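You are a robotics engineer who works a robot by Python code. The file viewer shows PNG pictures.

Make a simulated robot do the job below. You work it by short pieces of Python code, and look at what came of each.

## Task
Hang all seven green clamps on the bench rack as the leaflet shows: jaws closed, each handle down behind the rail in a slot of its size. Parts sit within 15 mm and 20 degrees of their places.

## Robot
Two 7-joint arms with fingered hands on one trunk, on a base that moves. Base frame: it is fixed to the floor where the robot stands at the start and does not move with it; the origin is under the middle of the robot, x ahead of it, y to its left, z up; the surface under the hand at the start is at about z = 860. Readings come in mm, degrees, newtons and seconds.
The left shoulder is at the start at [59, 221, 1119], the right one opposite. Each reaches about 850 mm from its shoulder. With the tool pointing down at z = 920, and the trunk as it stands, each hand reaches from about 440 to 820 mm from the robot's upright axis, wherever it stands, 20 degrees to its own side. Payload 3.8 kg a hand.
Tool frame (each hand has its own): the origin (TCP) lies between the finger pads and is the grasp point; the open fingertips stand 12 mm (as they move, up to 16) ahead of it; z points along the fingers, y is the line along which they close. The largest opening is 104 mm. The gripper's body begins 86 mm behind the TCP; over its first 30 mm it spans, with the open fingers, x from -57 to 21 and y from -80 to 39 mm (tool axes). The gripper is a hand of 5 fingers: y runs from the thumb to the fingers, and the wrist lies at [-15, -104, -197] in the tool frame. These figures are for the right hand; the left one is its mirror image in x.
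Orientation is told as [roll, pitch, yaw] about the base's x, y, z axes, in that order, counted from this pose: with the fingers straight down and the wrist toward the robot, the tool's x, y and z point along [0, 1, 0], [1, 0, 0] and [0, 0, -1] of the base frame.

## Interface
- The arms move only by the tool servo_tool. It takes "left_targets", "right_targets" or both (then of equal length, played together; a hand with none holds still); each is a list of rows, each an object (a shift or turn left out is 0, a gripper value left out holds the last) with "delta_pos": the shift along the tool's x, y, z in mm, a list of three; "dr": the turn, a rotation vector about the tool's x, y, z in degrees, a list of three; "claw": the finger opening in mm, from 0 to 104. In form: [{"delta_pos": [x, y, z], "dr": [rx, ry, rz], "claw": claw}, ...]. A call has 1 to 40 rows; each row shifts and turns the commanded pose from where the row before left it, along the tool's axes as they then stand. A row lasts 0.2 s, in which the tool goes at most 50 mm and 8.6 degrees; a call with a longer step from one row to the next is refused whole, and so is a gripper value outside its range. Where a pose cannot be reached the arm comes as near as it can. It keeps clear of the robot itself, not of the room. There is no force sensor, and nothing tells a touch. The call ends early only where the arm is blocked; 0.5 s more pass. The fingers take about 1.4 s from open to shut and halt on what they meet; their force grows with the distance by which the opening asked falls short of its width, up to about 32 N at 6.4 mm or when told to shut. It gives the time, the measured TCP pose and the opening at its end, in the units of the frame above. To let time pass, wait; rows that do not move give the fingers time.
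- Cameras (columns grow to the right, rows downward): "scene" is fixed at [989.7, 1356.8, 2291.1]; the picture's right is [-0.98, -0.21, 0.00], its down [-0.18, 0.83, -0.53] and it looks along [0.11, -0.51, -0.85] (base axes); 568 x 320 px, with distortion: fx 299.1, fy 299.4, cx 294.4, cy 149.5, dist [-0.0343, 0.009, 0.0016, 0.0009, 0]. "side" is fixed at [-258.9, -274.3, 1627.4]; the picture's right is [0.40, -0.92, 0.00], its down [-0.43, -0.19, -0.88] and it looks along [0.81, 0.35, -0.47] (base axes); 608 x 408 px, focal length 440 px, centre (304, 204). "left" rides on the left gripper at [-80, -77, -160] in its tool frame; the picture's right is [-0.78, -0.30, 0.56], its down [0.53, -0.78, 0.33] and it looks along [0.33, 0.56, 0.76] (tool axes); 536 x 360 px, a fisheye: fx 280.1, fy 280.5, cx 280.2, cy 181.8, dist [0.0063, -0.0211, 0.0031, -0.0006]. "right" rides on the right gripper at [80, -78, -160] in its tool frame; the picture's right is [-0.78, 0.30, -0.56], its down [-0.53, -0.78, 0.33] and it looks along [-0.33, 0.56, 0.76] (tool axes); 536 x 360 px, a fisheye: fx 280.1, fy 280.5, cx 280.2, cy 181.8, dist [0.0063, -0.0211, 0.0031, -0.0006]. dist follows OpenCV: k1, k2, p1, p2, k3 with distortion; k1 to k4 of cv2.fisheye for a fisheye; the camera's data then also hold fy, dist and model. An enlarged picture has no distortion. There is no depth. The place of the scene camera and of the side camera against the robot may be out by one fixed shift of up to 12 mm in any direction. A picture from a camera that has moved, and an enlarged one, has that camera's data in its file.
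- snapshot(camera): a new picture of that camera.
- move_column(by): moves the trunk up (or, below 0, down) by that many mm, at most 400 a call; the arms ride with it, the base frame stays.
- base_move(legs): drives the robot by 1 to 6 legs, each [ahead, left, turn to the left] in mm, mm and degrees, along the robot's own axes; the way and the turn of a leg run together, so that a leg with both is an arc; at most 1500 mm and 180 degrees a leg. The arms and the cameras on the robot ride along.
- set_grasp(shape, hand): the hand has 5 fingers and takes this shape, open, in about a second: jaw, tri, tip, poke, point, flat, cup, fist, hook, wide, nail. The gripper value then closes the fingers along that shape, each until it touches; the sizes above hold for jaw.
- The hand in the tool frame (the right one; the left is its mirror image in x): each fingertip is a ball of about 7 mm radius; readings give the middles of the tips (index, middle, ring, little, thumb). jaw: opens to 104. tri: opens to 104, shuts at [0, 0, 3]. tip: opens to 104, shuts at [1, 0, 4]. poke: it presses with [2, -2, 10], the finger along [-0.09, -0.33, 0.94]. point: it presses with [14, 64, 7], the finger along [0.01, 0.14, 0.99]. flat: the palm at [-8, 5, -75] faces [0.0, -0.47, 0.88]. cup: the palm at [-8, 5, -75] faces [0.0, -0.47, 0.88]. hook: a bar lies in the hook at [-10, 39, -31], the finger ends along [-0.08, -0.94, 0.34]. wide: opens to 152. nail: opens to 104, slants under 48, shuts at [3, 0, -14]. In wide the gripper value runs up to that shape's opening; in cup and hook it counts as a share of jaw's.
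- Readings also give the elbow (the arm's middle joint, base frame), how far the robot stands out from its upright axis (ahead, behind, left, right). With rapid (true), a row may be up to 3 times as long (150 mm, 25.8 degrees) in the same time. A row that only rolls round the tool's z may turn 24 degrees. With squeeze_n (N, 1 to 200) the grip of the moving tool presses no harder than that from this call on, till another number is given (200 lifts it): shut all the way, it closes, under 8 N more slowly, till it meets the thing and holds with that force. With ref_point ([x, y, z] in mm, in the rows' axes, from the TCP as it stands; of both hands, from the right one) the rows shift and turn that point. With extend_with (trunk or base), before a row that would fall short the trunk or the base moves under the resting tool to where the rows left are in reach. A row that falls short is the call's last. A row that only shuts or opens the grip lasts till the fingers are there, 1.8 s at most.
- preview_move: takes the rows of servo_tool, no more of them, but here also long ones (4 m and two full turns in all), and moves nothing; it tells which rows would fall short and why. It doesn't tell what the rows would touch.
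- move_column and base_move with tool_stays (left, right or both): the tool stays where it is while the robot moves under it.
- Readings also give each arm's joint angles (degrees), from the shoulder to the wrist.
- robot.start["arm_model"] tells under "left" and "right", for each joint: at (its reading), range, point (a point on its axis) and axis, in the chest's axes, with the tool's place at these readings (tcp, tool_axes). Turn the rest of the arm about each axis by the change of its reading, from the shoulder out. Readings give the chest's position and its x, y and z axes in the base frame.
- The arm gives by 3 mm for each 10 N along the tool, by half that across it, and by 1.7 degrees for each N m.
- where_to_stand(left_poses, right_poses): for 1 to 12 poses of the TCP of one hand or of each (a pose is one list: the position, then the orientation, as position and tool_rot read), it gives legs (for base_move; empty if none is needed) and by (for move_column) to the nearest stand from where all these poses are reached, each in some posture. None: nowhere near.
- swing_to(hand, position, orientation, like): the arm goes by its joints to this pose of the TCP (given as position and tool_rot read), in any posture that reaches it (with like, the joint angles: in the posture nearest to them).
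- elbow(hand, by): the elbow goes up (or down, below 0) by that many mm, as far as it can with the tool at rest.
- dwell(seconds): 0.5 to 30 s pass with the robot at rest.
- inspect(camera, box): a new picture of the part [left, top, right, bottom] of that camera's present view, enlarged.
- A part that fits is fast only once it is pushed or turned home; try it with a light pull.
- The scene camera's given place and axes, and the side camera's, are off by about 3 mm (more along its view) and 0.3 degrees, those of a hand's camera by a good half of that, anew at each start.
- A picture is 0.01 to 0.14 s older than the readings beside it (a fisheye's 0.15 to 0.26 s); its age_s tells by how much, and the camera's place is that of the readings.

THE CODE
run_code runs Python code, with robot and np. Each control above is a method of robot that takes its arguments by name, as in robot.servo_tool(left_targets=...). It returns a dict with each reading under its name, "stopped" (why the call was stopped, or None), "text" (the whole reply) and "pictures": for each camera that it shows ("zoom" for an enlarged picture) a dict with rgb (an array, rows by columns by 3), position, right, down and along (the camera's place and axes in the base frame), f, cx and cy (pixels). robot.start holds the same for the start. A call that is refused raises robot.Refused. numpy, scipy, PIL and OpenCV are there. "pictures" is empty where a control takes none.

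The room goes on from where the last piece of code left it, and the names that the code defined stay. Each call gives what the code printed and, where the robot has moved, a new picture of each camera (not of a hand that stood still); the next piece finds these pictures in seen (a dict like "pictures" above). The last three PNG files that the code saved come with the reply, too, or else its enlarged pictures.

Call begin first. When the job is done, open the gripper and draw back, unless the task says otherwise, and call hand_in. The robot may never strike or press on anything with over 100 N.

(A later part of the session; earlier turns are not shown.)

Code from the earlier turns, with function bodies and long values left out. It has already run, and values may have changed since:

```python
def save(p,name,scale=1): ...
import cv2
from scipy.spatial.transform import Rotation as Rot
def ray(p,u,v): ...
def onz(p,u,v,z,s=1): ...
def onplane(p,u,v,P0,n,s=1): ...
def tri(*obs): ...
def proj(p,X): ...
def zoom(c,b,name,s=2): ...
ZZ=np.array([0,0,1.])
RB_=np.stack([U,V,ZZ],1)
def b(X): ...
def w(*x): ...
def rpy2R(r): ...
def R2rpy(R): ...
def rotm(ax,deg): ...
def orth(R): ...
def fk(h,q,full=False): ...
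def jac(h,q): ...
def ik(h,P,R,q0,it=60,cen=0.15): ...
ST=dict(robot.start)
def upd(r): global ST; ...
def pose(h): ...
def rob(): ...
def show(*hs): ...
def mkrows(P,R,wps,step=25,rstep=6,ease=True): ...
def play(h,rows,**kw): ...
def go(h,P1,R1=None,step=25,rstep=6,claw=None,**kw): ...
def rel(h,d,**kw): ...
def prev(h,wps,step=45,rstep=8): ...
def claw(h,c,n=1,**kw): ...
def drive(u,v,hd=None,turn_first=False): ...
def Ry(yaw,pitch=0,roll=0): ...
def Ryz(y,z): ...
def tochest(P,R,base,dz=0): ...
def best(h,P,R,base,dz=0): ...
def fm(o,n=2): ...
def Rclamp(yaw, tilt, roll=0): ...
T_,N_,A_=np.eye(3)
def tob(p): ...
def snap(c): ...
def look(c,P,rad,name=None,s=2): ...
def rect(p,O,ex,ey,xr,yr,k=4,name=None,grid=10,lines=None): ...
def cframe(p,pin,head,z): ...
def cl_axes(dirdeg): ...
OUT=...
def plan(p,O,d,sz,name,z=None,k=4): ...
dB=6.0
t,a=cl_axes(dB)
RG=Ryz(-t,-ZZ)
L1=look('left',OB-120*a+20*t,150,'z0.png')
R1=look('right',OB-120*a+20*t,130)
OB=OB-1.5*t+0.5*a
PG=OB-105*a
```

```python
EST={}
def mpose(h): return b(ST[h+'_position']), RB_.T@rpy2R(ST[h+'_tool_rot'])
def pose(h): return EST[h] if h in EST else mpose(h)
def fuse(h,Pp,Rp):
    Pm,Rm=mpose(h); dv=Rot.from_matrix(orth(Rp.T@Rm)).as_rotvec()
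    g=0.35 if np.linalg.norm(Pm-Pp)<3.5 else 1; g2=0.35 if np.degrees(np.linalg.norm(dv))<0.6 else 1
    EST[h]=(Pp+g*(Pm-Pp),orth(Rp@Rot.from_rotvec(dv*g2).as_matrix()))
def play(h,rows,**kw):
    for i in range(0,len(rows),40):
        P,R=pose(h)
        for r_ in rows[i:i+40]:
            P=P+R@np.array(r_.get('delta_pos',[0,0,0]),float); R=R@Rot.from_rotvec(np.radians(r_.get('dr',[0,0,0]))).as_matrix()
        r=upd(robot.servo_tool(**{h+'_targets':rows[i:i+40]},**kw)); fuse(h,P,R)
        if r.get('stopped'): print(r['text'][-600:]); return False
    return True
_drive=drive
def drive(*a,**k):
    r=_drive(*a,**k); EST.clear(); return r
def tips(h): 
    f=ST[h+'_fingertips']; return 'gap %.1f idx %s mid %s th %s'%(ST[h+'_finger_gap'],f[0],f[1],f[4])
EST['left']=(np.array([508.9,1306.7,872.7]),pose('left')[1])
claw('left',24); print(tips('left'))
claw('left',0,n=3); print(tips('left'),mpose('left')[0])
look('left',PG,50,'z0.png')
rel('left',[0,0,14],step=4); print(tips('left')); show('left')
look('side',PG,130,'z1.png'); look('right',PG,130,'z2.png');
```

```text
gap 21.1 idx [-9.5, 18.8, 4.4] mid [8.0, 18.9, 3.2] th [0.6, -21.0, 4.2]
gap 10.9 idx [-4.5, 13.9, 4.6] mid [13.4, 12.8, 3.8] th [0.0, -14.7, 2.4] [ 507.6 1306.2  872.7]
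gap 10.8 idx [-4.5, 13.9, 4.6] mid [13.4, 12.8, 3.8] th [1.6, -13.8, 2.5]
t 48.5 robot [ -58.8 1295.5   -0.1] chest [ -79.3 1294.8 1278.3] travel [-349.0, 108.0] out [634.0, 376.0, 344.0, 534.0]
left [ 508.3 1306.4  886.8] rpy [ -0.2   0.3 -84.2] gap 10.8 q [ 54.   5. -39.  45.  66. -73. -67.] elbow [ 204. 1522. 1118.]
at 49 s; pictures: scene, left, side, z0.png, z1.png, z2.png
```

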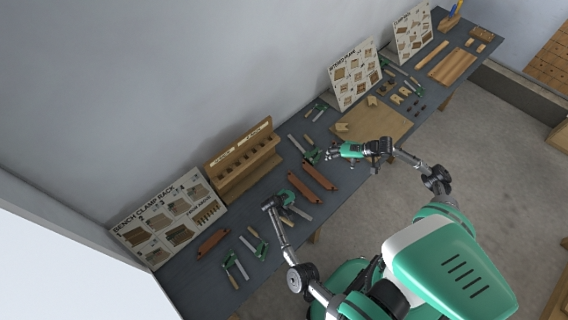

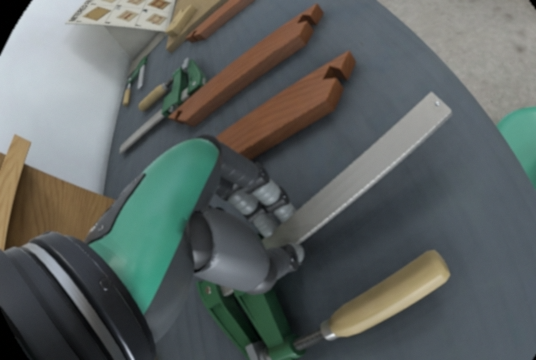

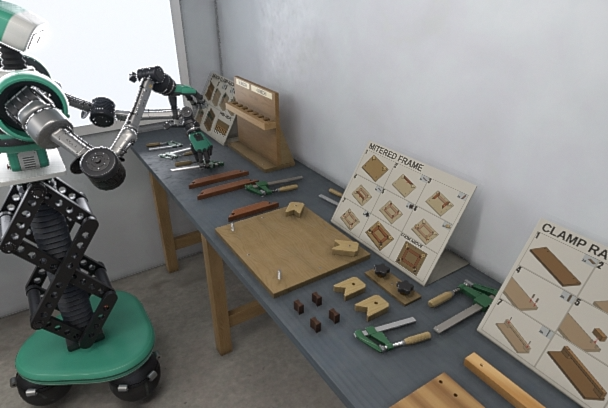

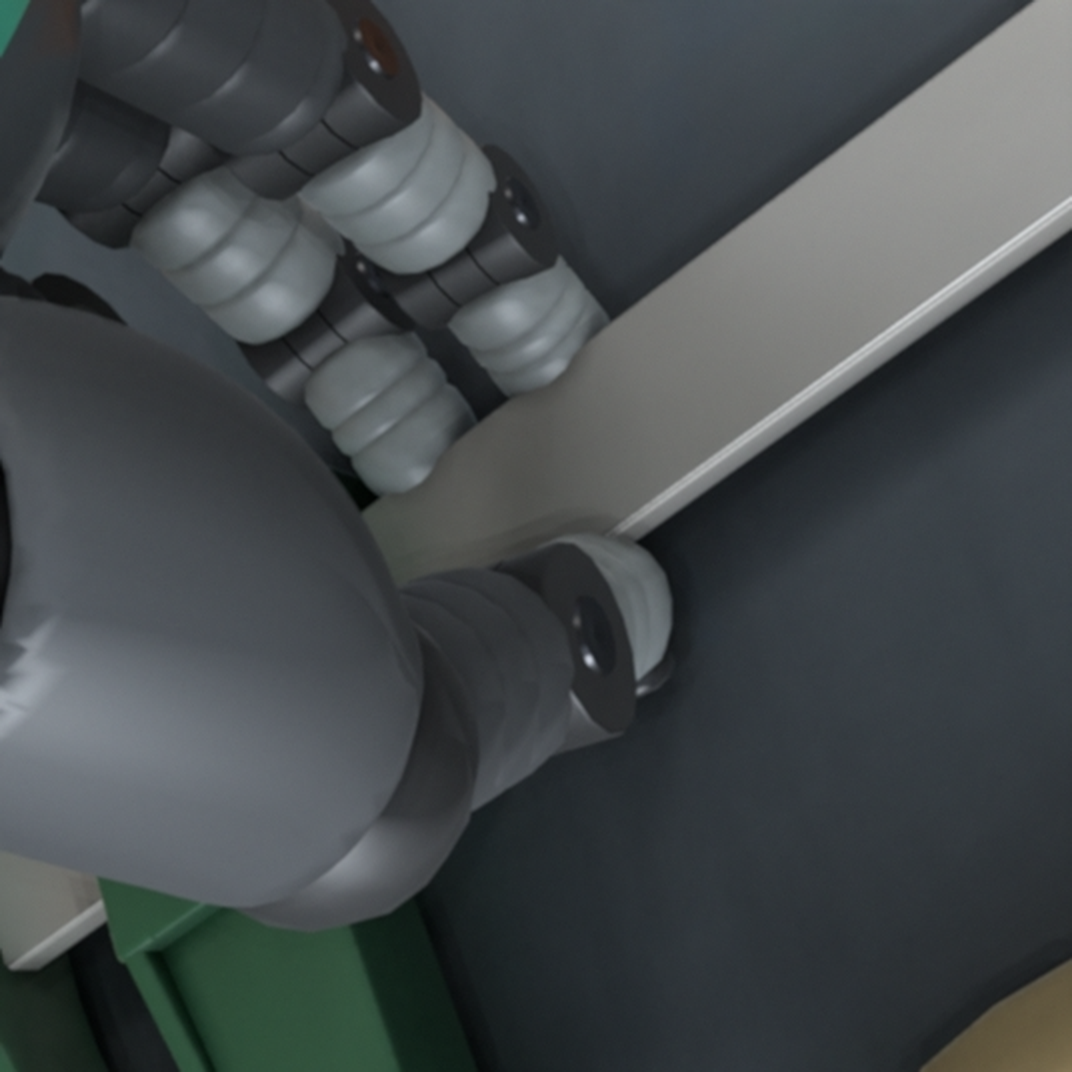

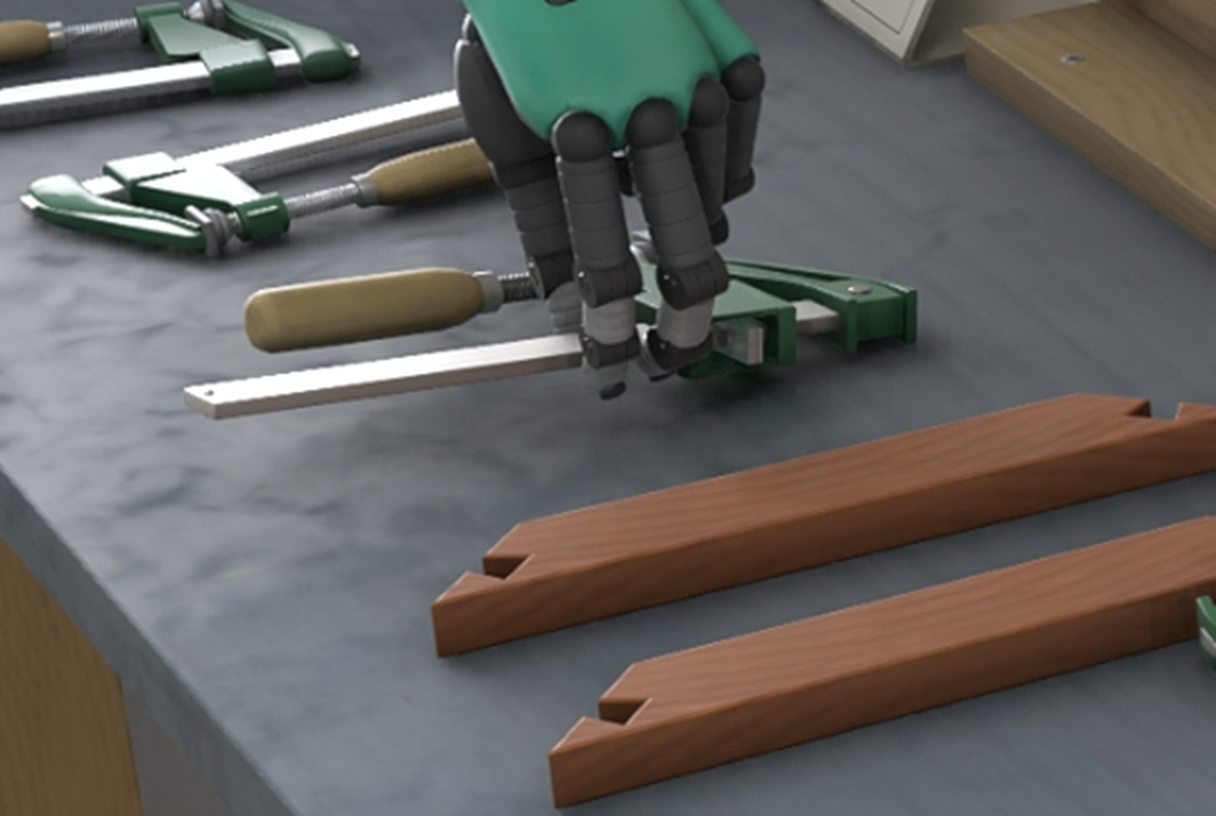

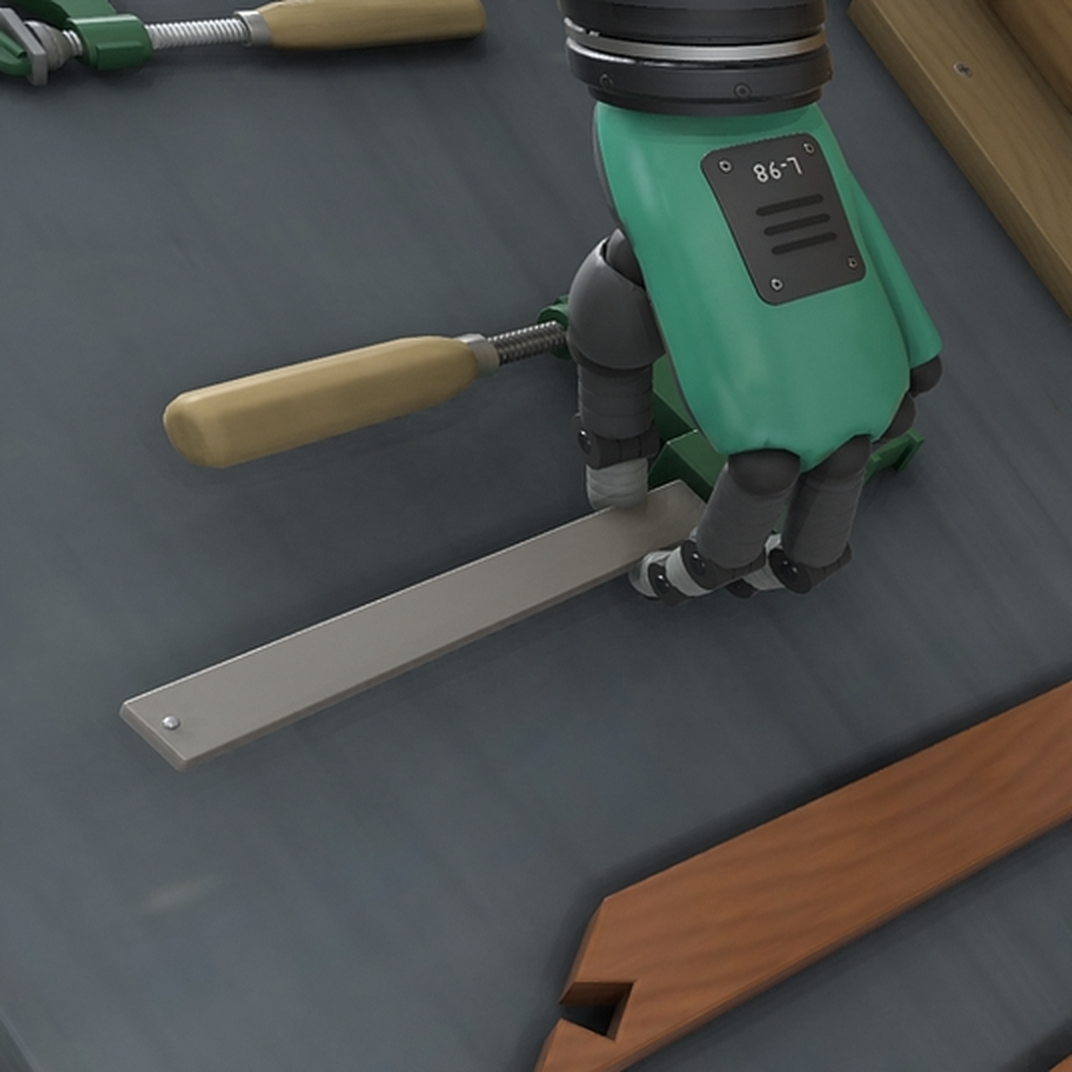

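```python
p0=snap('left'); s0=look('side',PG,130)
rel('left',[0,0,25],step=6); p1=snap('left'); print(tips('left'))
upd(robot.dwell(seconds=3)); p2=snap('left')
def blend(a,b_,name,s=2):
    ga=cv2.cvtColor(np.asarray(a['rgb']),cv2.COLOR_RGB2GRAY); gb=cv2.cvtColor(np.asarray(b_['rgb']),cv2.COLOR_RGB2GRAY)
    save({'rgb':np.dstack([ga,gb,gb])},name,s)
blend(p0,p1,'z0.png'); blend(p1,p2,'z1.png'); look('side',PG+[0,0,30],130,'z2.png');
```

```text
gap 2.7 idx [-8.6, -0.7, -0.1] mid [10.0, 4.0, 1.0] th [-0.5, 3.7, -2.5]
at 53 s; pictures: scene, left, side, z0.png, z1.png, z2.png
```

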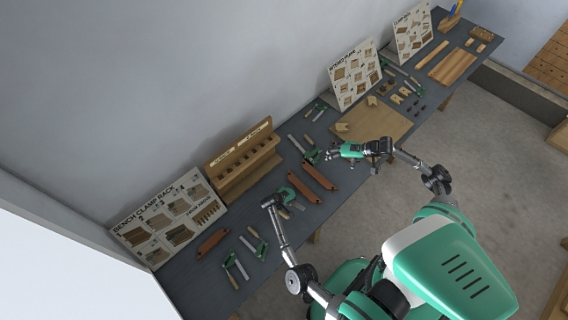

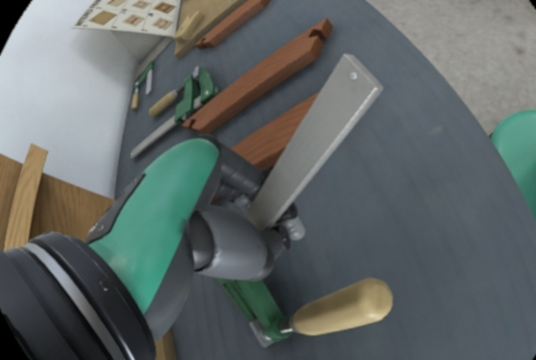

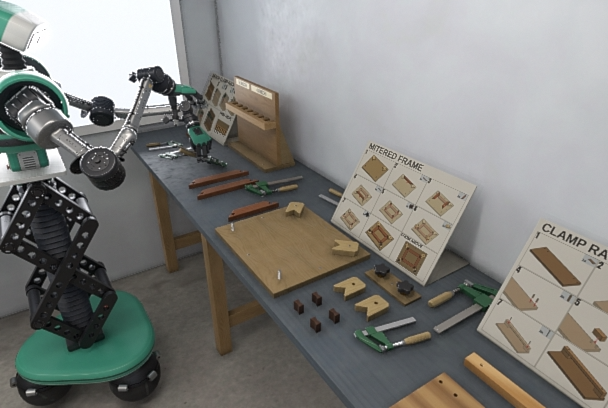

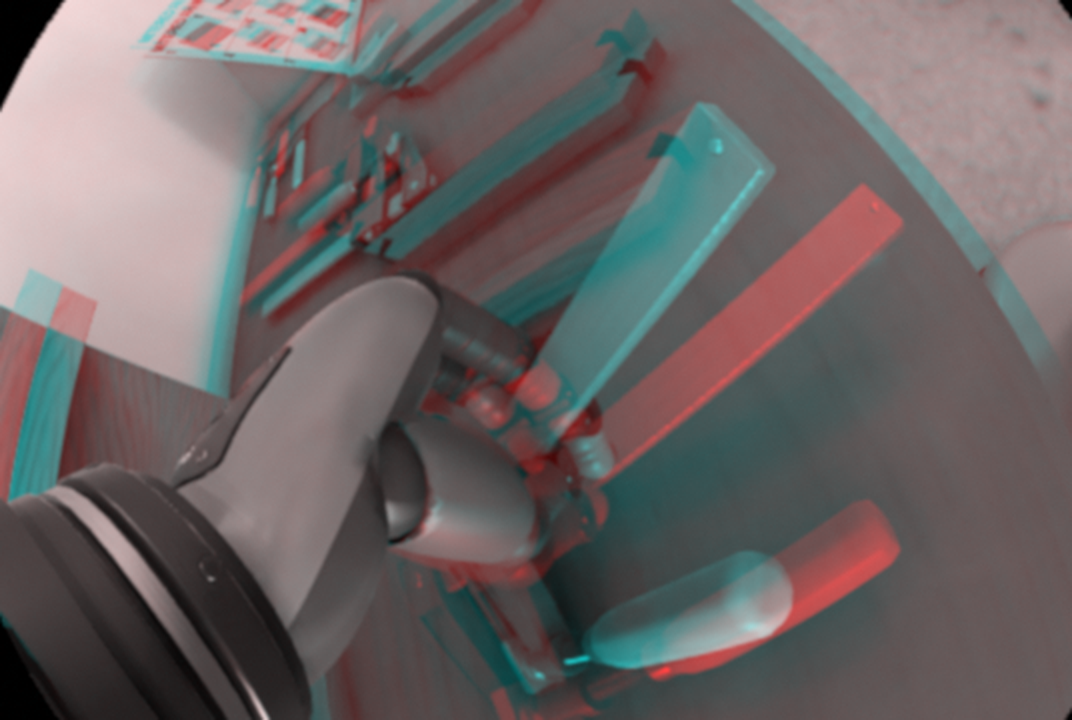

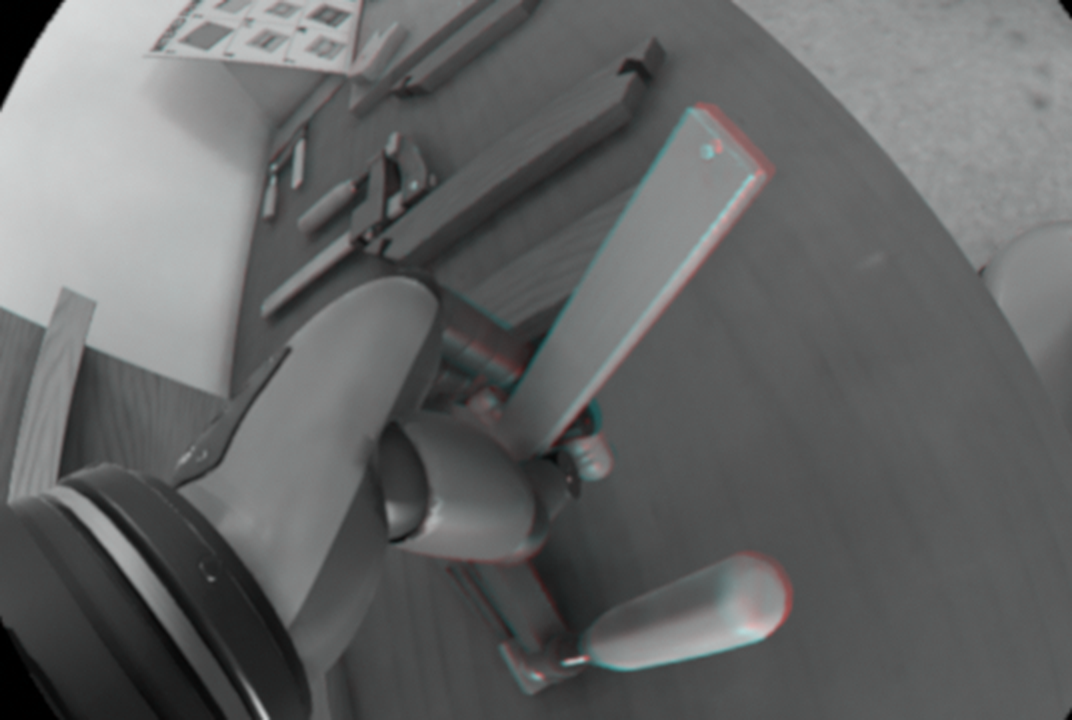

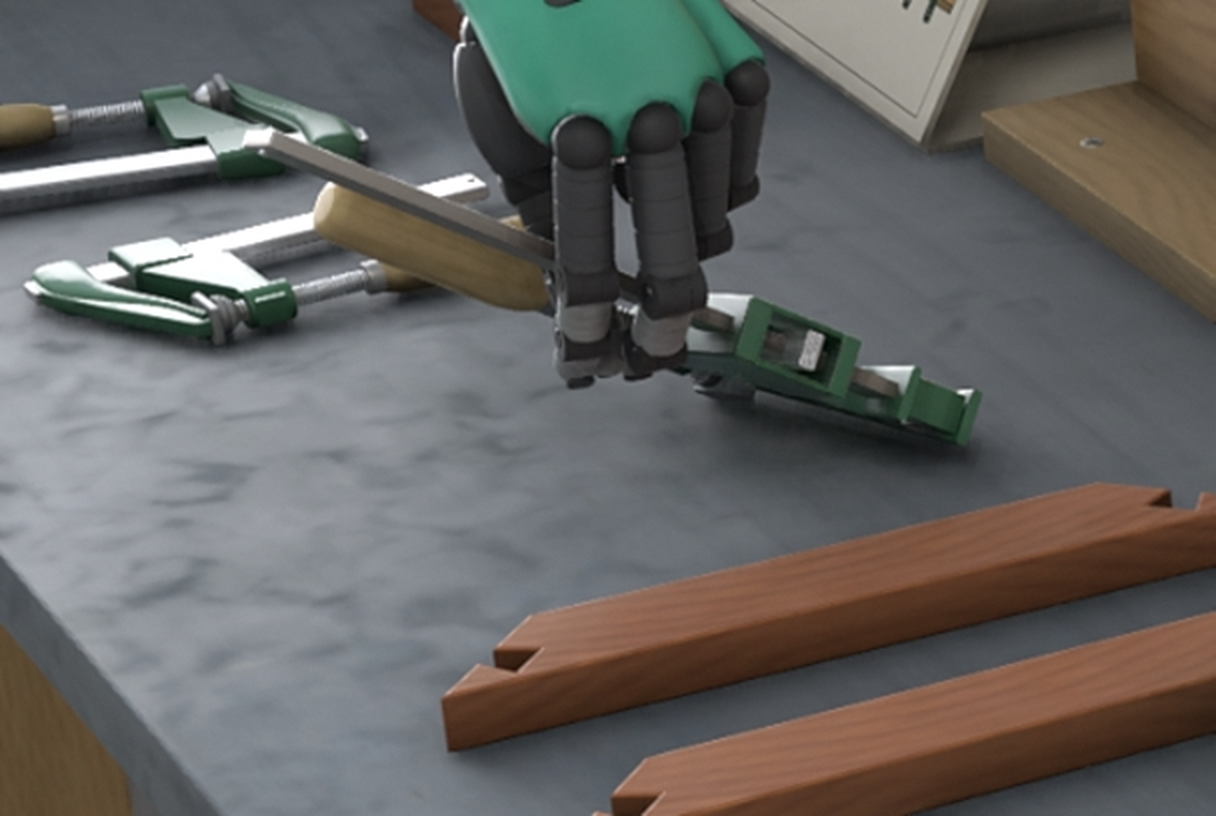

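```python
P,R=pose('left'); go('left',[P[0]+2,P[1],873.5],RG,step=4); print(tips('left'))
look('side',PG,130,'z0.png')
for g in (8,13,18,23,28,34,42): claw('left',g); print(tips('left'))
look('side',PG,130,'z1.png'); look('right',PG,130,'z2.png');
```

```text
gap 0.7 idx [-6.5, -0.6, 1.7] mid [10.2, 3.8, 2.0] th [0.8, 2.9, 0.0]
gap 8.4 idx [-7.2, 3.6, 0.3] mid [10.0, 6.5, 0.8] th [2.1, 2.0, -2.0]
gap 12.7 idx [-8.1, 13.9, 6.1] mid [8.7, 15.3, 4.7] th [-0.3, -18.4, 3.4]
gap 20.0 idx [-7.5, 15.6, 3.4] mid [8.8, 17.3, 3.4] th [1.2, -17.2, 3.5]
gap 24.8 idx [-8.2, 18.8, 4.5] mid [9.2, 19.1, 3.4] th [0.8, -19.0, 2.5]
gap 28.8 idx [-8.1, 21.4, 4.6] mid [7.8, 20.5, 4.4] th [0.2, -22.3, 2.4]
gap 33.9 idx [-7.6, 24.1, 4.0] mid [7.7, 24.0, 4.0] th [0.5, -23.3, 2.9]
gap 41.6 idx [-7.5, 28.3, 3.2] mid [8.0, 28.5, 4.4] th [0.0, -29.5, 3.1]
at 62 s; pictures: scene, left, side, z0.png, z1.png, z2.png
```

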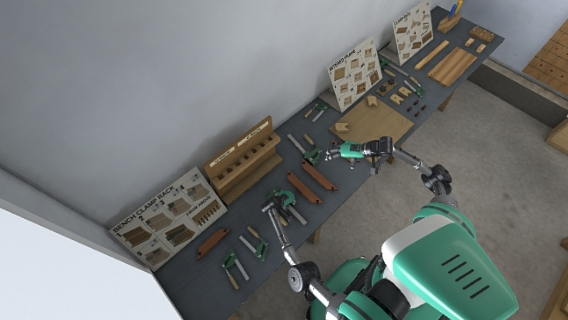

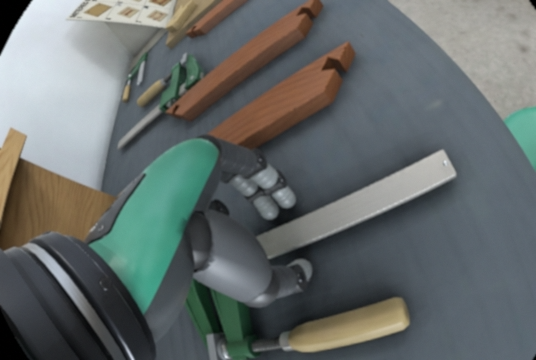

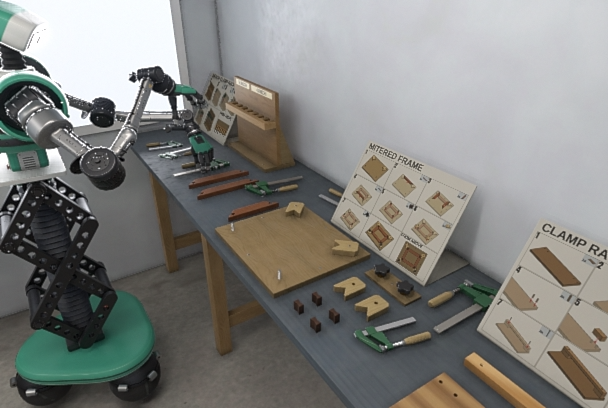

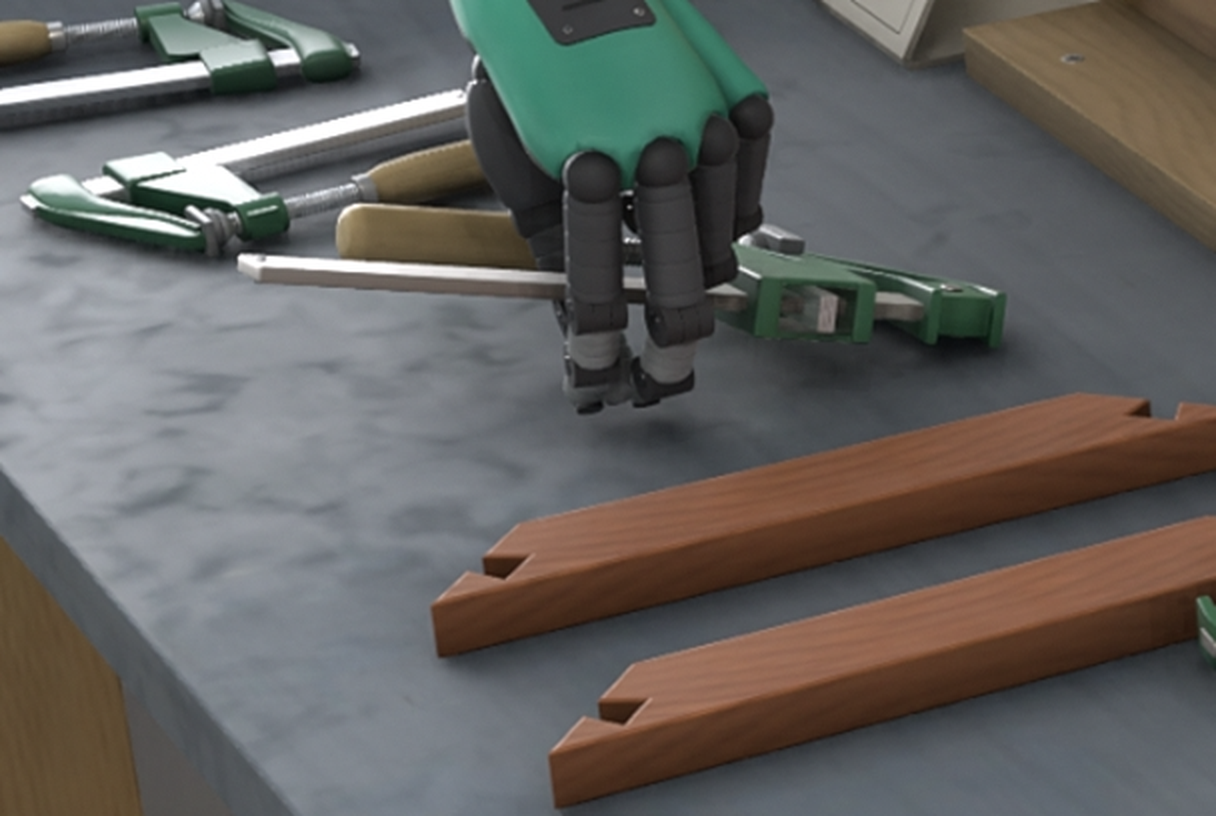

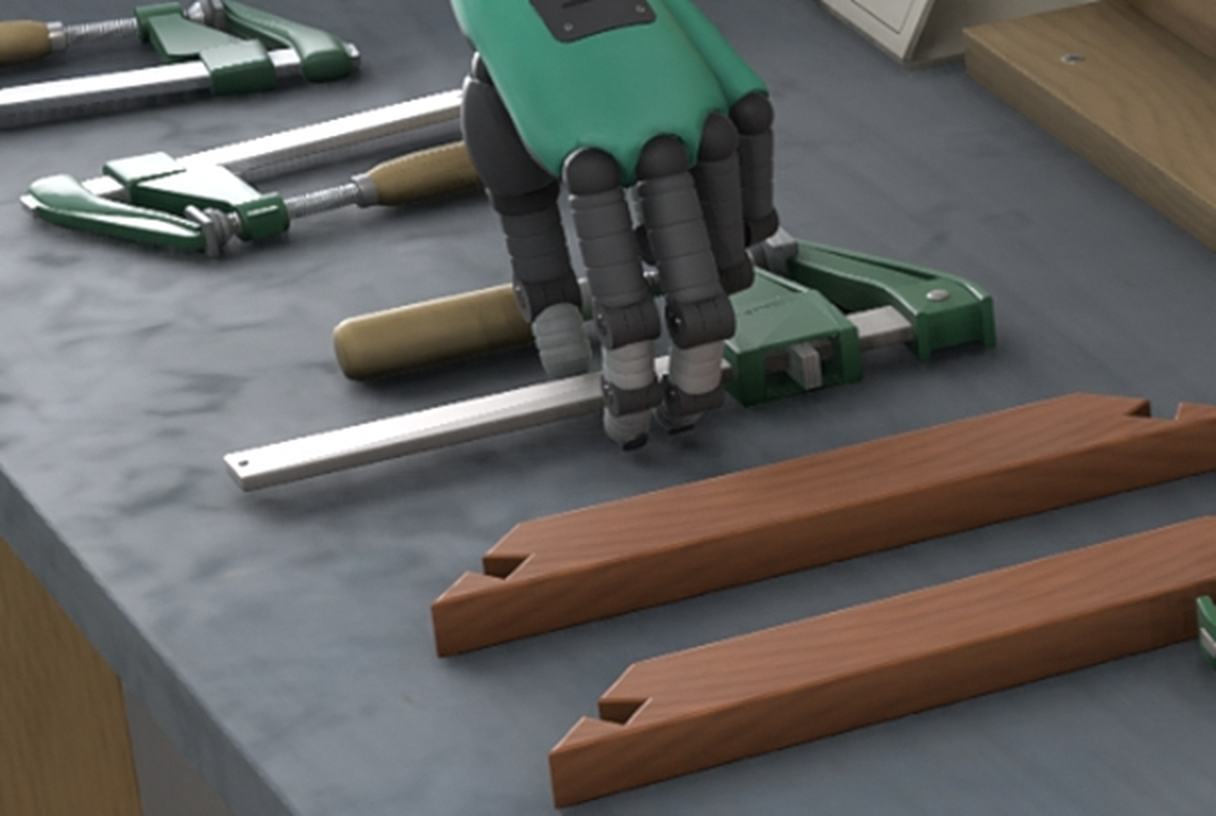

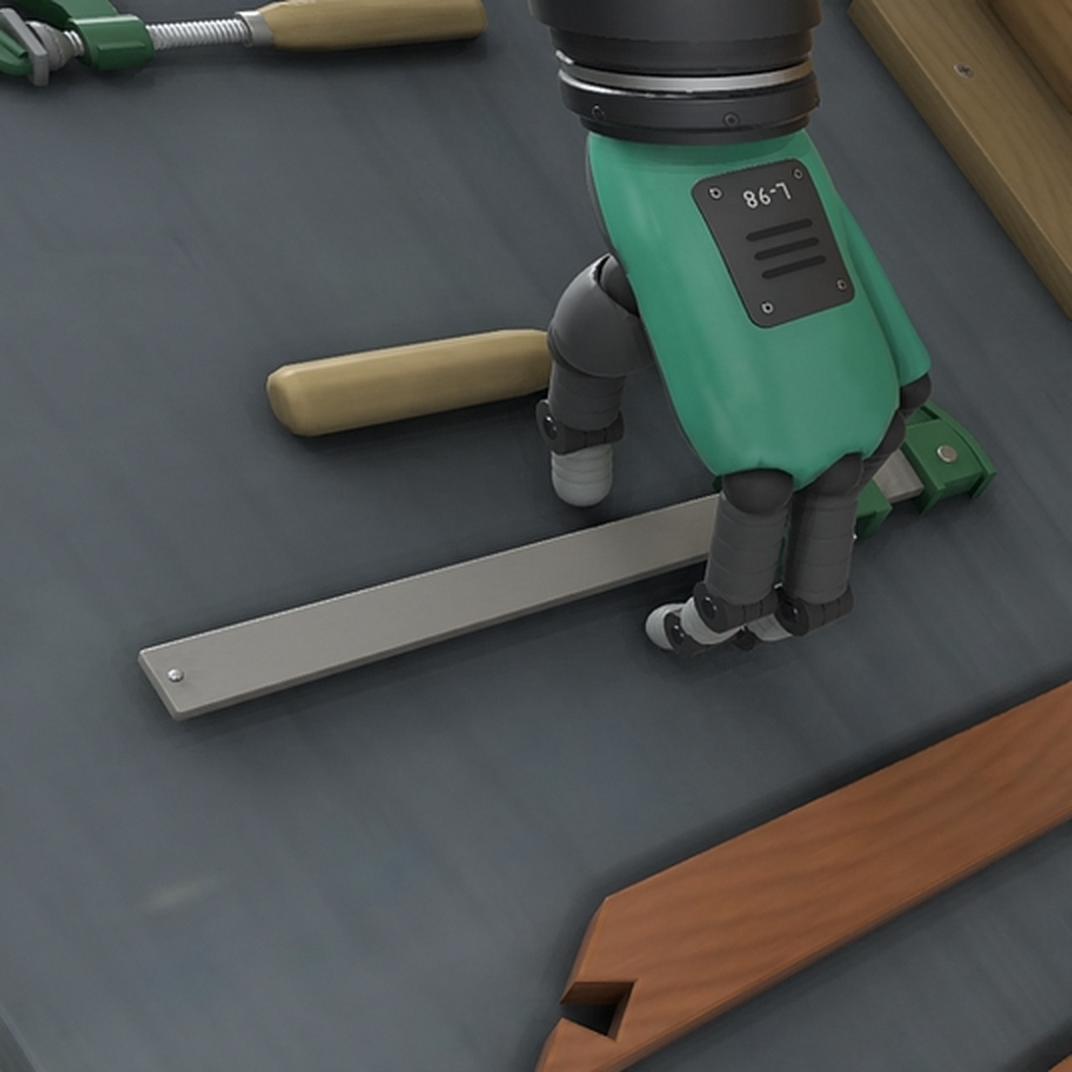

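```python
rel('left',[0,0,150],step=25)
Rtop=Ryz([0,1,0],[0,0,-1])
for dz in (0,100):
  for hd in (-20,0,20):
    for dv in (-250,-100,50):
        print('place dz',dz,'hd',hd,'dv',dv,[fm(best('right',[722,dv,z],Rtop,(0,0,hd),dz),1) for z in (1130,1260)])
for dz in (0,100):
  for yaw in (-15,0,20):
    for P in ([520,0],[600,0],[600,-100],[600,100]):
        Rc=Rclamp(yaw,0); O=np.array([P[0],P[1],1115.])
        print('hand dz',dz,yaw,P,fm(best('left',O+Rc@[33,0,-78],Rc@Ryz(T_,-N_),(0,0,0),dz),1),fm(best('right',O+Rc@[20,0,-16],Rc@Ryz(N_,-A_),(0,0,0),dz),1))
```

```text
place dz 0 hd -20 dv -250 [[], []]
place dz 0 hd -20 dv -100 [[], []]
place dz 0 hd -20 dv 50 [[], []]
place dz 0 hd 0 dv -250 [[], []]
place dz 0 hd 0 dv -100 [[], []]
place dz 0 hd 0 dv 50 [[], []]
place dz 0 hd 20 dv -250 [[], []]
place dz 0 hd 20 dv -100 [[], []]
place dz 0 hd 20 dv 50 [[], []]
place dz 100 hd -20 dv -250 [[], []]
place dz 100 hd -20 dv -100 [[], []]
place dz 100 hd -20 dv 50 [[], []]
place dz 100 hd 0 dv -250 [[], []]
place dz 100 hd 0 dv -100 [[], []]
place dz 100 hd 0 dv 50 [[], []]
place dz 100 hd 20 dv -250 [[], []]
place dz 100 hd 20 dv -100 [[], []]
place dz 100 hd 20 dv 50 [[], []]
hand dz 0 -15 [520, 0] [(39, [68, 34, -103, 67, 32, 41, 133])] [(35, [65, 21, -52, 78, 80, -80, -30])]
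hand dz 0 -15 [600, 0] [(19, [70, 8, -123, 21, -135, -62, -34])] [(35, [93, 12, -98, 42, -53, 63, 128])]
hand dz 0 -15 [600, -100] [] [(47, [93, 25, -98, 49, -52, 67, 122])]
hand dz 0 -15 [600, 100] [(9, [67, 13, -124, 11, -137, -74, -29])] [(9, [90, -14, -97, 11, -52, 68, 124])]
hand dz 0 0 [520, 0] [(60, [52, 41, -83, 83, 41, 21, 112])] [(45, [91, 24, -91, 67, -59, 66, 127])]
hand dz 0 0 [600, 0] [(46, [65, 28, -96, 57, 41, 32, 126])] []
hand dz 0 0 [600, -100] [(37, [62, 14, -92, 51, 42, 26, 120])] [(24, [82, 10, -53, 26, 91, -90, -76])]
hand dz 0 0 [600, 100] [(39, [68, 36, -103, 55, 39, 43, 133])] []
hand dz 0 20 [520, 0] [(46, [11, 25, -34, 98, 18, -5, 101])] [(32, [87, 13, -84, 50, -59, 83, 106])]
hand dz 0 20 [600, 0] [(49, [32, 26, -49, 78, -113, -4, -116])] []
hand dz 0 20 [600, -100] [(38, [62, 20, -96, 70, -61, -31, -134])] []
hand dz 0 20 [600, 100] [(64, [36, 41, -56, 79, 39, 12, 106])] []
hand dz 100 -15 [520, 0] [(38, [53, 20, -94, 40, 21, 53, 134])] [(42, [54, 20, -50, 75, 73, -73, -36])]
hand dz 100 -15 [600, 0] [] [(33, [82, 10, -95, 38, -58, 58, 123])]
hand dz 100 -15 [600, -100] [] [(43, [83, 23, -97, 45, -53, 60, 116])]
hand dz 100 -15 [600, 100] [] []
hand dz 100 0 [520, 0] [(54, [49, 31, -92, 63, 44, 36, 109])] [(45, [81, 22, -94, 65, -62, 59, 122])]
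hand dz 100 0 [600, 0] [(9, [56, 3, -116, 11, -128, -55, -47])] []
hand dz 100 0 [600, -100] [] [(9, [77, 3, -49, 11, 85, -83, -88])]
hand dz 100 0 [600, 100] [] []
hand dz 100 20 [520, 0] [(53, [23, 30, -59, 79, 65, 20, 66])] [(35, [77, 12, -83, 47, -65, 78, 100])]
hand dz 100 20 [600, 0] [(46, [46, 23, -82, 56, -110, -29, -98])] []
hand dz 100 20 [600, -100] [(31, [44, 8, -78, 45, -108, -27, -107])] []
hand dz 100 20 [600, 100] [(55, [43, 33, -77, 57, 51, 31, 101])] []
at 63 s; pictures: scene, left, side
```

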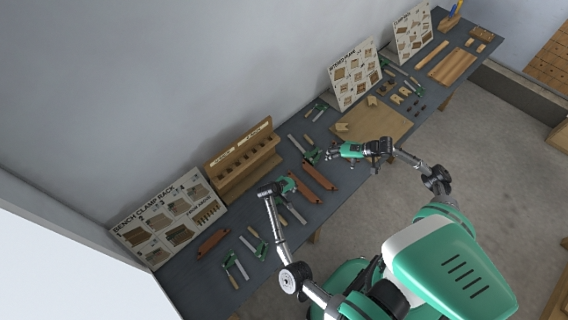

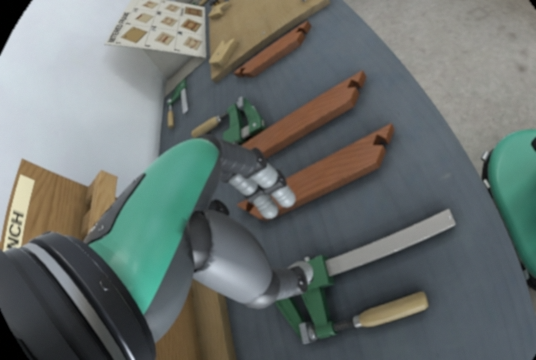

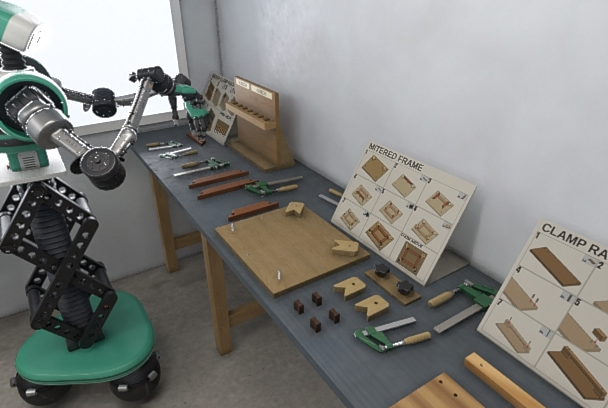

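```python
for tilt in (0,12):
 Rt=Ryz([0,1,0],[np.sin(np.radians(tilt)),0,-np.cos(np.radians(tilt))])
 for dz in (50,):
  for hd in (30,45,60,75):
    for dv in (-100,50,200):
        print('tilt',tilt,'hd',hd,'dv',dv,[fm(best('right',[722,dv,z],Rt,(20,0,hd),dz),1) for z in (1130,1260)])
SD=zoom('side',[0,130,200,408],'z0.png'); SC=zoom('scene',[290,180,520,320],'z1.png'); SD=tob(SD); SC=tob(SC)
```

```text
tilt 0 hd 30 dv -100 [[(25, [66, 51, -41, 47, 94, -90, -70])], [(16, [89, 49, -55, 37, 97, -99, -67])]]
tilt 0 hd 30 dv 50 [[(36, [86, 38, -85, 38, -61, 73, 115])], [(22, [101, 30, -92, 24, -56, 86, 116])]]
tilt 0 hd 30 dv 200 [[], []]
tilt 0 hd 45 dv -100 [[(34, [-32, 99, 18, 66, -42, 70, 105])], [(29, [-31, 103, 36, 60, -49, 86, 114])]]
tilt 0 hd 45 dv 50 [[(32, [50, 60, -28, 64, 91, -83, -53])], [(22, [78, 61, -45, 58, 94, -93, -48])]]
tilt 0 hd 45 dv 200 [[(41, [90, 44, -95, 43, -57, 64, 126])], [(25, [87, 33, -41, 32, 76, -90, -50])]]
tilt 0 hd 60 dv -100 [[(20, [-36, 63, 66, 74, -85, 95, 115])], [(8, [-37, 75, 79, 69, -84, 107, 123])]]
tilt 0 hd 60 dv 50 [[(37, [-29, 78, 40, 78, -75, 76, 128])], [(27, [-30, 88, 53, 72, -72, 88, 134])]]
tilt 0 hd 60 dv 200 [[(36, [43, 63, -19, 66, 84, -79, -42])], [(25, [72, 64, -36, 60, 86, -90, -38])]]
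tilt 0 hd 75 dv -100 [[(10, [-49, 47, 93, 75, -92, 105, 111])], []]
tilt 0 hd 75 dv 50 [[(21, [-38, 54, 74, 84, -93, 94, 128])], [(9, [-41, 67, 88, 79, -90, 106, 135])]]
tilt 0 hd 75 dv 200 [[(33, [-17, 67, 43, 78, 86, -82, -41])], [(27, [-33, 83, 62, 73, -83, 88, 144])]]
tilt 12 hd 30 dv -100 [[(43, [65, 65, -55, 66, -76, 72, 111])], [(24, [77, 58, -44, 60, 94, -91, -63])]]
tilt 12 hd 30 dv 50 [[(51, [85, 49, -86, 61, -69, 59, 121])], [(44, [102, 45, -92, 54, -64, 71, 123])]]
tilt 12 hd 30 dv 200 [[(25, [77, 13, -41, 27, 68, -69, -61])], []]
tilt 12 hd 45 dv -100 [[(39, [-27, 80, 34, 80, -72, 70, 113])], [(33, [12, 91, 7, 75, 112, -82, -62])]]
tilt 12 hd 45 dv 50 [[(42, [37, 65, -19, 79, 86, -73, -51])], [(31, [-34, 116, 30, 74, -46, 60, 123])]]
tilt 12 hd 45 dv 200 [[(42, [59, 42, -34, 62, 70, -73, -46])], [(31, [78, 41, -41, 56, 73, -84, -43])]]
tilt 12 hd 60 dv -100 [[(25, [-36, 54, 70, 87, -93, 90, 113])], [(13, [-38, 68, 83, 82, -89, 102, 121])]]
tilt 12 hd 60 dv 50 [[(36, [-19, 64, 43, 91, 83, -79, -50])], [(30, [-31, 80, 60, 86, -85, 85, 135])]]
tilt 12 hd 60 dv 200 [[(44, [30, 66, -12, 80, 78, -71, -39])], [(31, [60, 68, -27, 75, 80, -84, -36])]]
tilt 12 hd 75 dv -100 [[(16, [-45, 40, 94, 88, -97, 99, 108])], [(4, [-52, 54, 110, 83, -94, 111, 117])]]
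tilt 12 hd 75 dv 50 [[(26, [-37, 47, 76, 96, -102, 89, 125])], [(14, [-40, 61, 89, 91, -97, 101, 133])]]
tilt 12 hd 75 dv 200 [[(36, [-20, 60, 48, 91, 73, -79, -41])], [(27, [-36, 78, 68, 86, -93, 84, 145])]]
at 63 s; pictures: z0.png, z1.png
```

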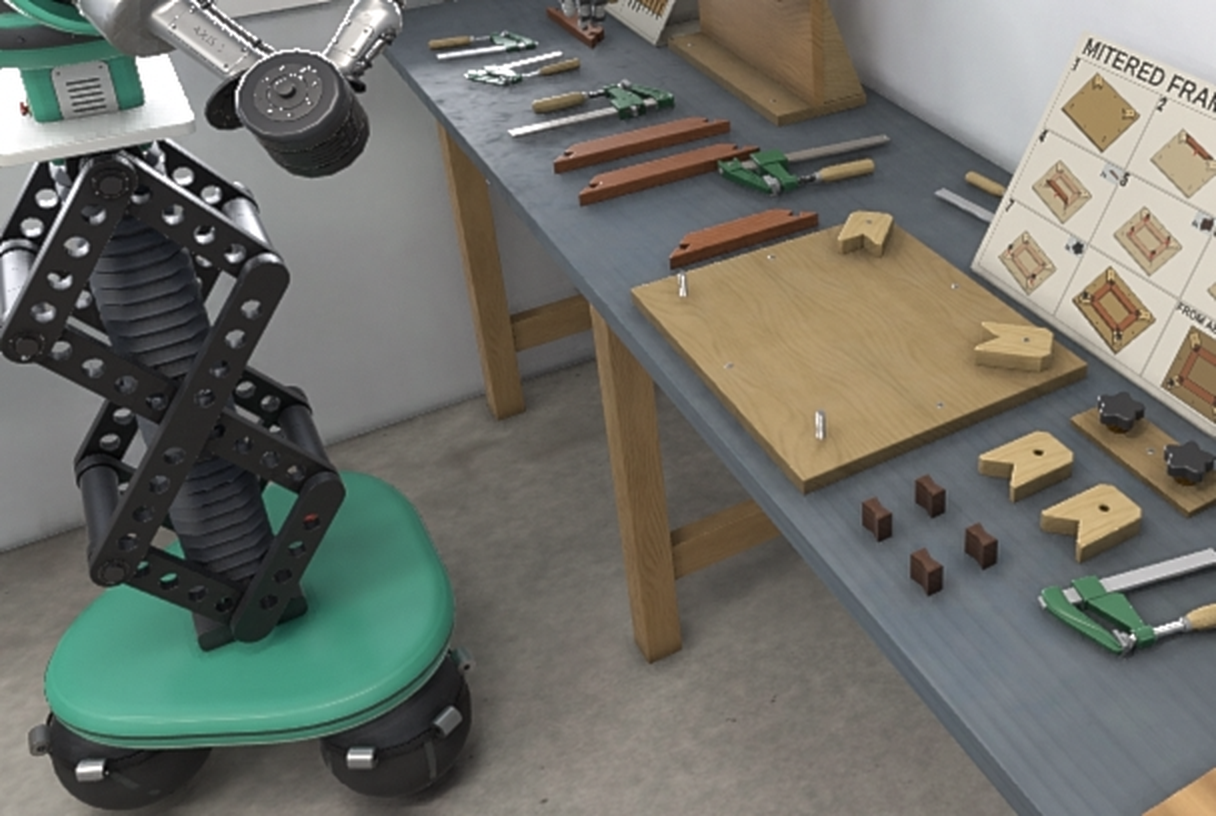

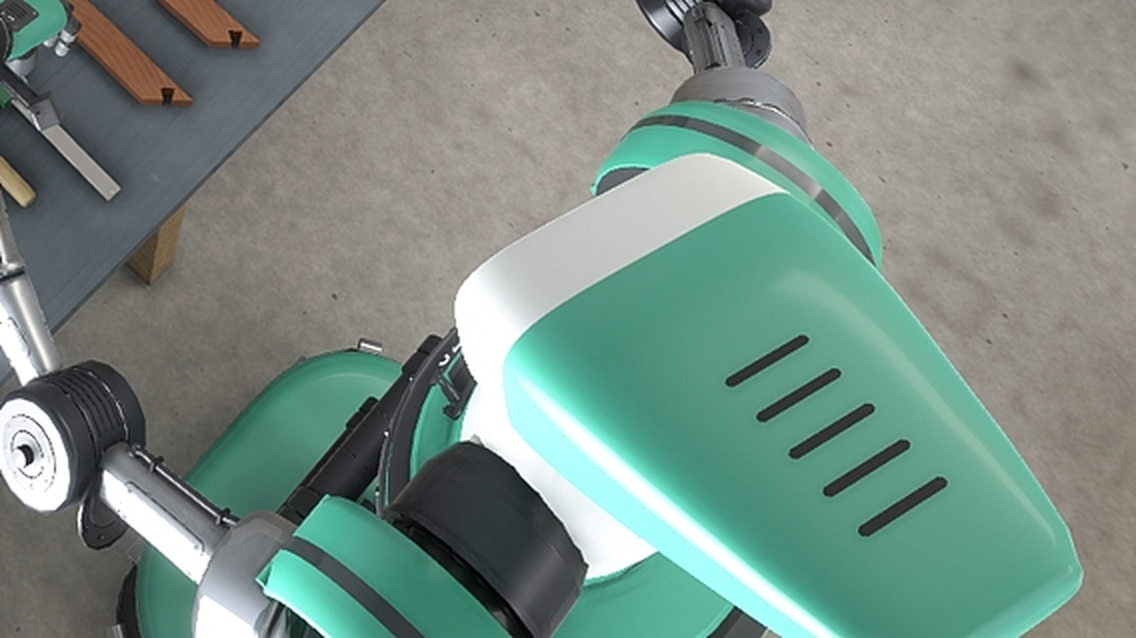

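```python
def fitbar(p,O,d,sz,ar=None,verbose=True):
    # refine clamp pose from the bright bar's top face
    o=OUT[sz]; O=np.array([O[0],O[1],o['zc']]); ar=ar or ((-232,-120) if sz==6 else (-148,-85))
    for it in range(3):
        t,a=cl_axes(d); k=4; W=32 if it==0 else 18
        im=rect(p,O+[0,0,o['th']/2],t,a,(-W,W),(-o['L']-40,ar[1]),k=k,grid=0).astype(float)
        g=im.min(2); ys=np.arange(ar[1],-o['L']-40,-1/k); xs=np.arange(-W,W,1/k); n=int(round(o['w']*k)); cs=[];aa=[]
        ker=np.r_[-np.ones(8),np.ones(8),np.zeros(n-16),np.ones(8),-np.ones(8)]
        for y in np.arange(ar[0]+(25 if it==0 else 0),ar[1]-2,3):
            i=int((ar[1]-y)*k); row=g[i-3:i+4].mean(0); sc=np.convolve(row,ker,'same'); cs.append(xs[np.argmax(sc)]-0.5/k); aa.append(y)
        cs=np.array(cs);aa=np.array(aa); m=np.ones(len(cs),bool)
        for _ in range(4):
            pf=np.polyfit(aa[m],cs[m],1); res=cs-np.polyval(pf,aa); m=np.abs(res)<max(0.6,2*np.median(np.abs(res)))
        col=np.array([g[i,max(0,int((np.polyval(pf,y)+W-5)*k)):int((np.polyval(pf,y)+W+5)*k)].mean() for i,y in enumerate(ys)])
        sc=np.convolve(col,np.r_[-np.ones(8),np.ones(8)],'same'); sc[:int((ar[1]+o['L']-38)*k)]=0; sc[-9:]=0; ye=ys[np.argmax(sc)]+0.5/k
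        E=O+t*np.polyval(pf,ye)+a*ye; d=d+np.degrees(np.arctan(pf[0])); O=E+cl_axes(d)[1]*o['L']
    if verbose: print('fit',O,'dir %.1f'%d,'rms %.2f'%res[m].std())
    return O,d
OUT[6].update(L=242,ts=70.5)
c=rob(); go('left',[c[0]+450,c[1]+260,1150],Ry(-50,-15),step=40,rstep=8)
t,a=cl_axes(-3); OB=np.array([629,1301,870.])
p=look('right',OB-120*a+20*t,140); OB,dB=fitbar(p,OB,-3,6); plan(p,OB,dB,6,'z0.png')
upd(robot.set_grasp(shape='tri',hand='right'))
t,a=cl_axes(dB); PG=OB-78*a+31.5*t; RG=Ryz(t,-ZZ)
print(prev('right',[(PG+[0,0,110],RG),(PG+[0,0,3],RG)]))
```

```text
fit [ 631.6 1301.9  870. ] dir -1.2 rms 0.00
right hand would fall short: row 8, 9, 10, 11 (row 8: the arm is stretched; short by 12.0 mm and 2.0 degrees; the last pose is in reach with the trunk moved by -200.0 mm; with extend_with the robot looks for a place from which the rows are in reach)
right fingertips at the last pose, as now bent (base frame): [[1219.0, 868.0, 870.0], [1234.0, 859.0, 869.0], [1210.0, 796.0, 925.0], [1219.0, 787.0, 930.0], [1160.0, 767.0, 871.0]]
at 67 s; pictures: scene, left, side, z0.png
```

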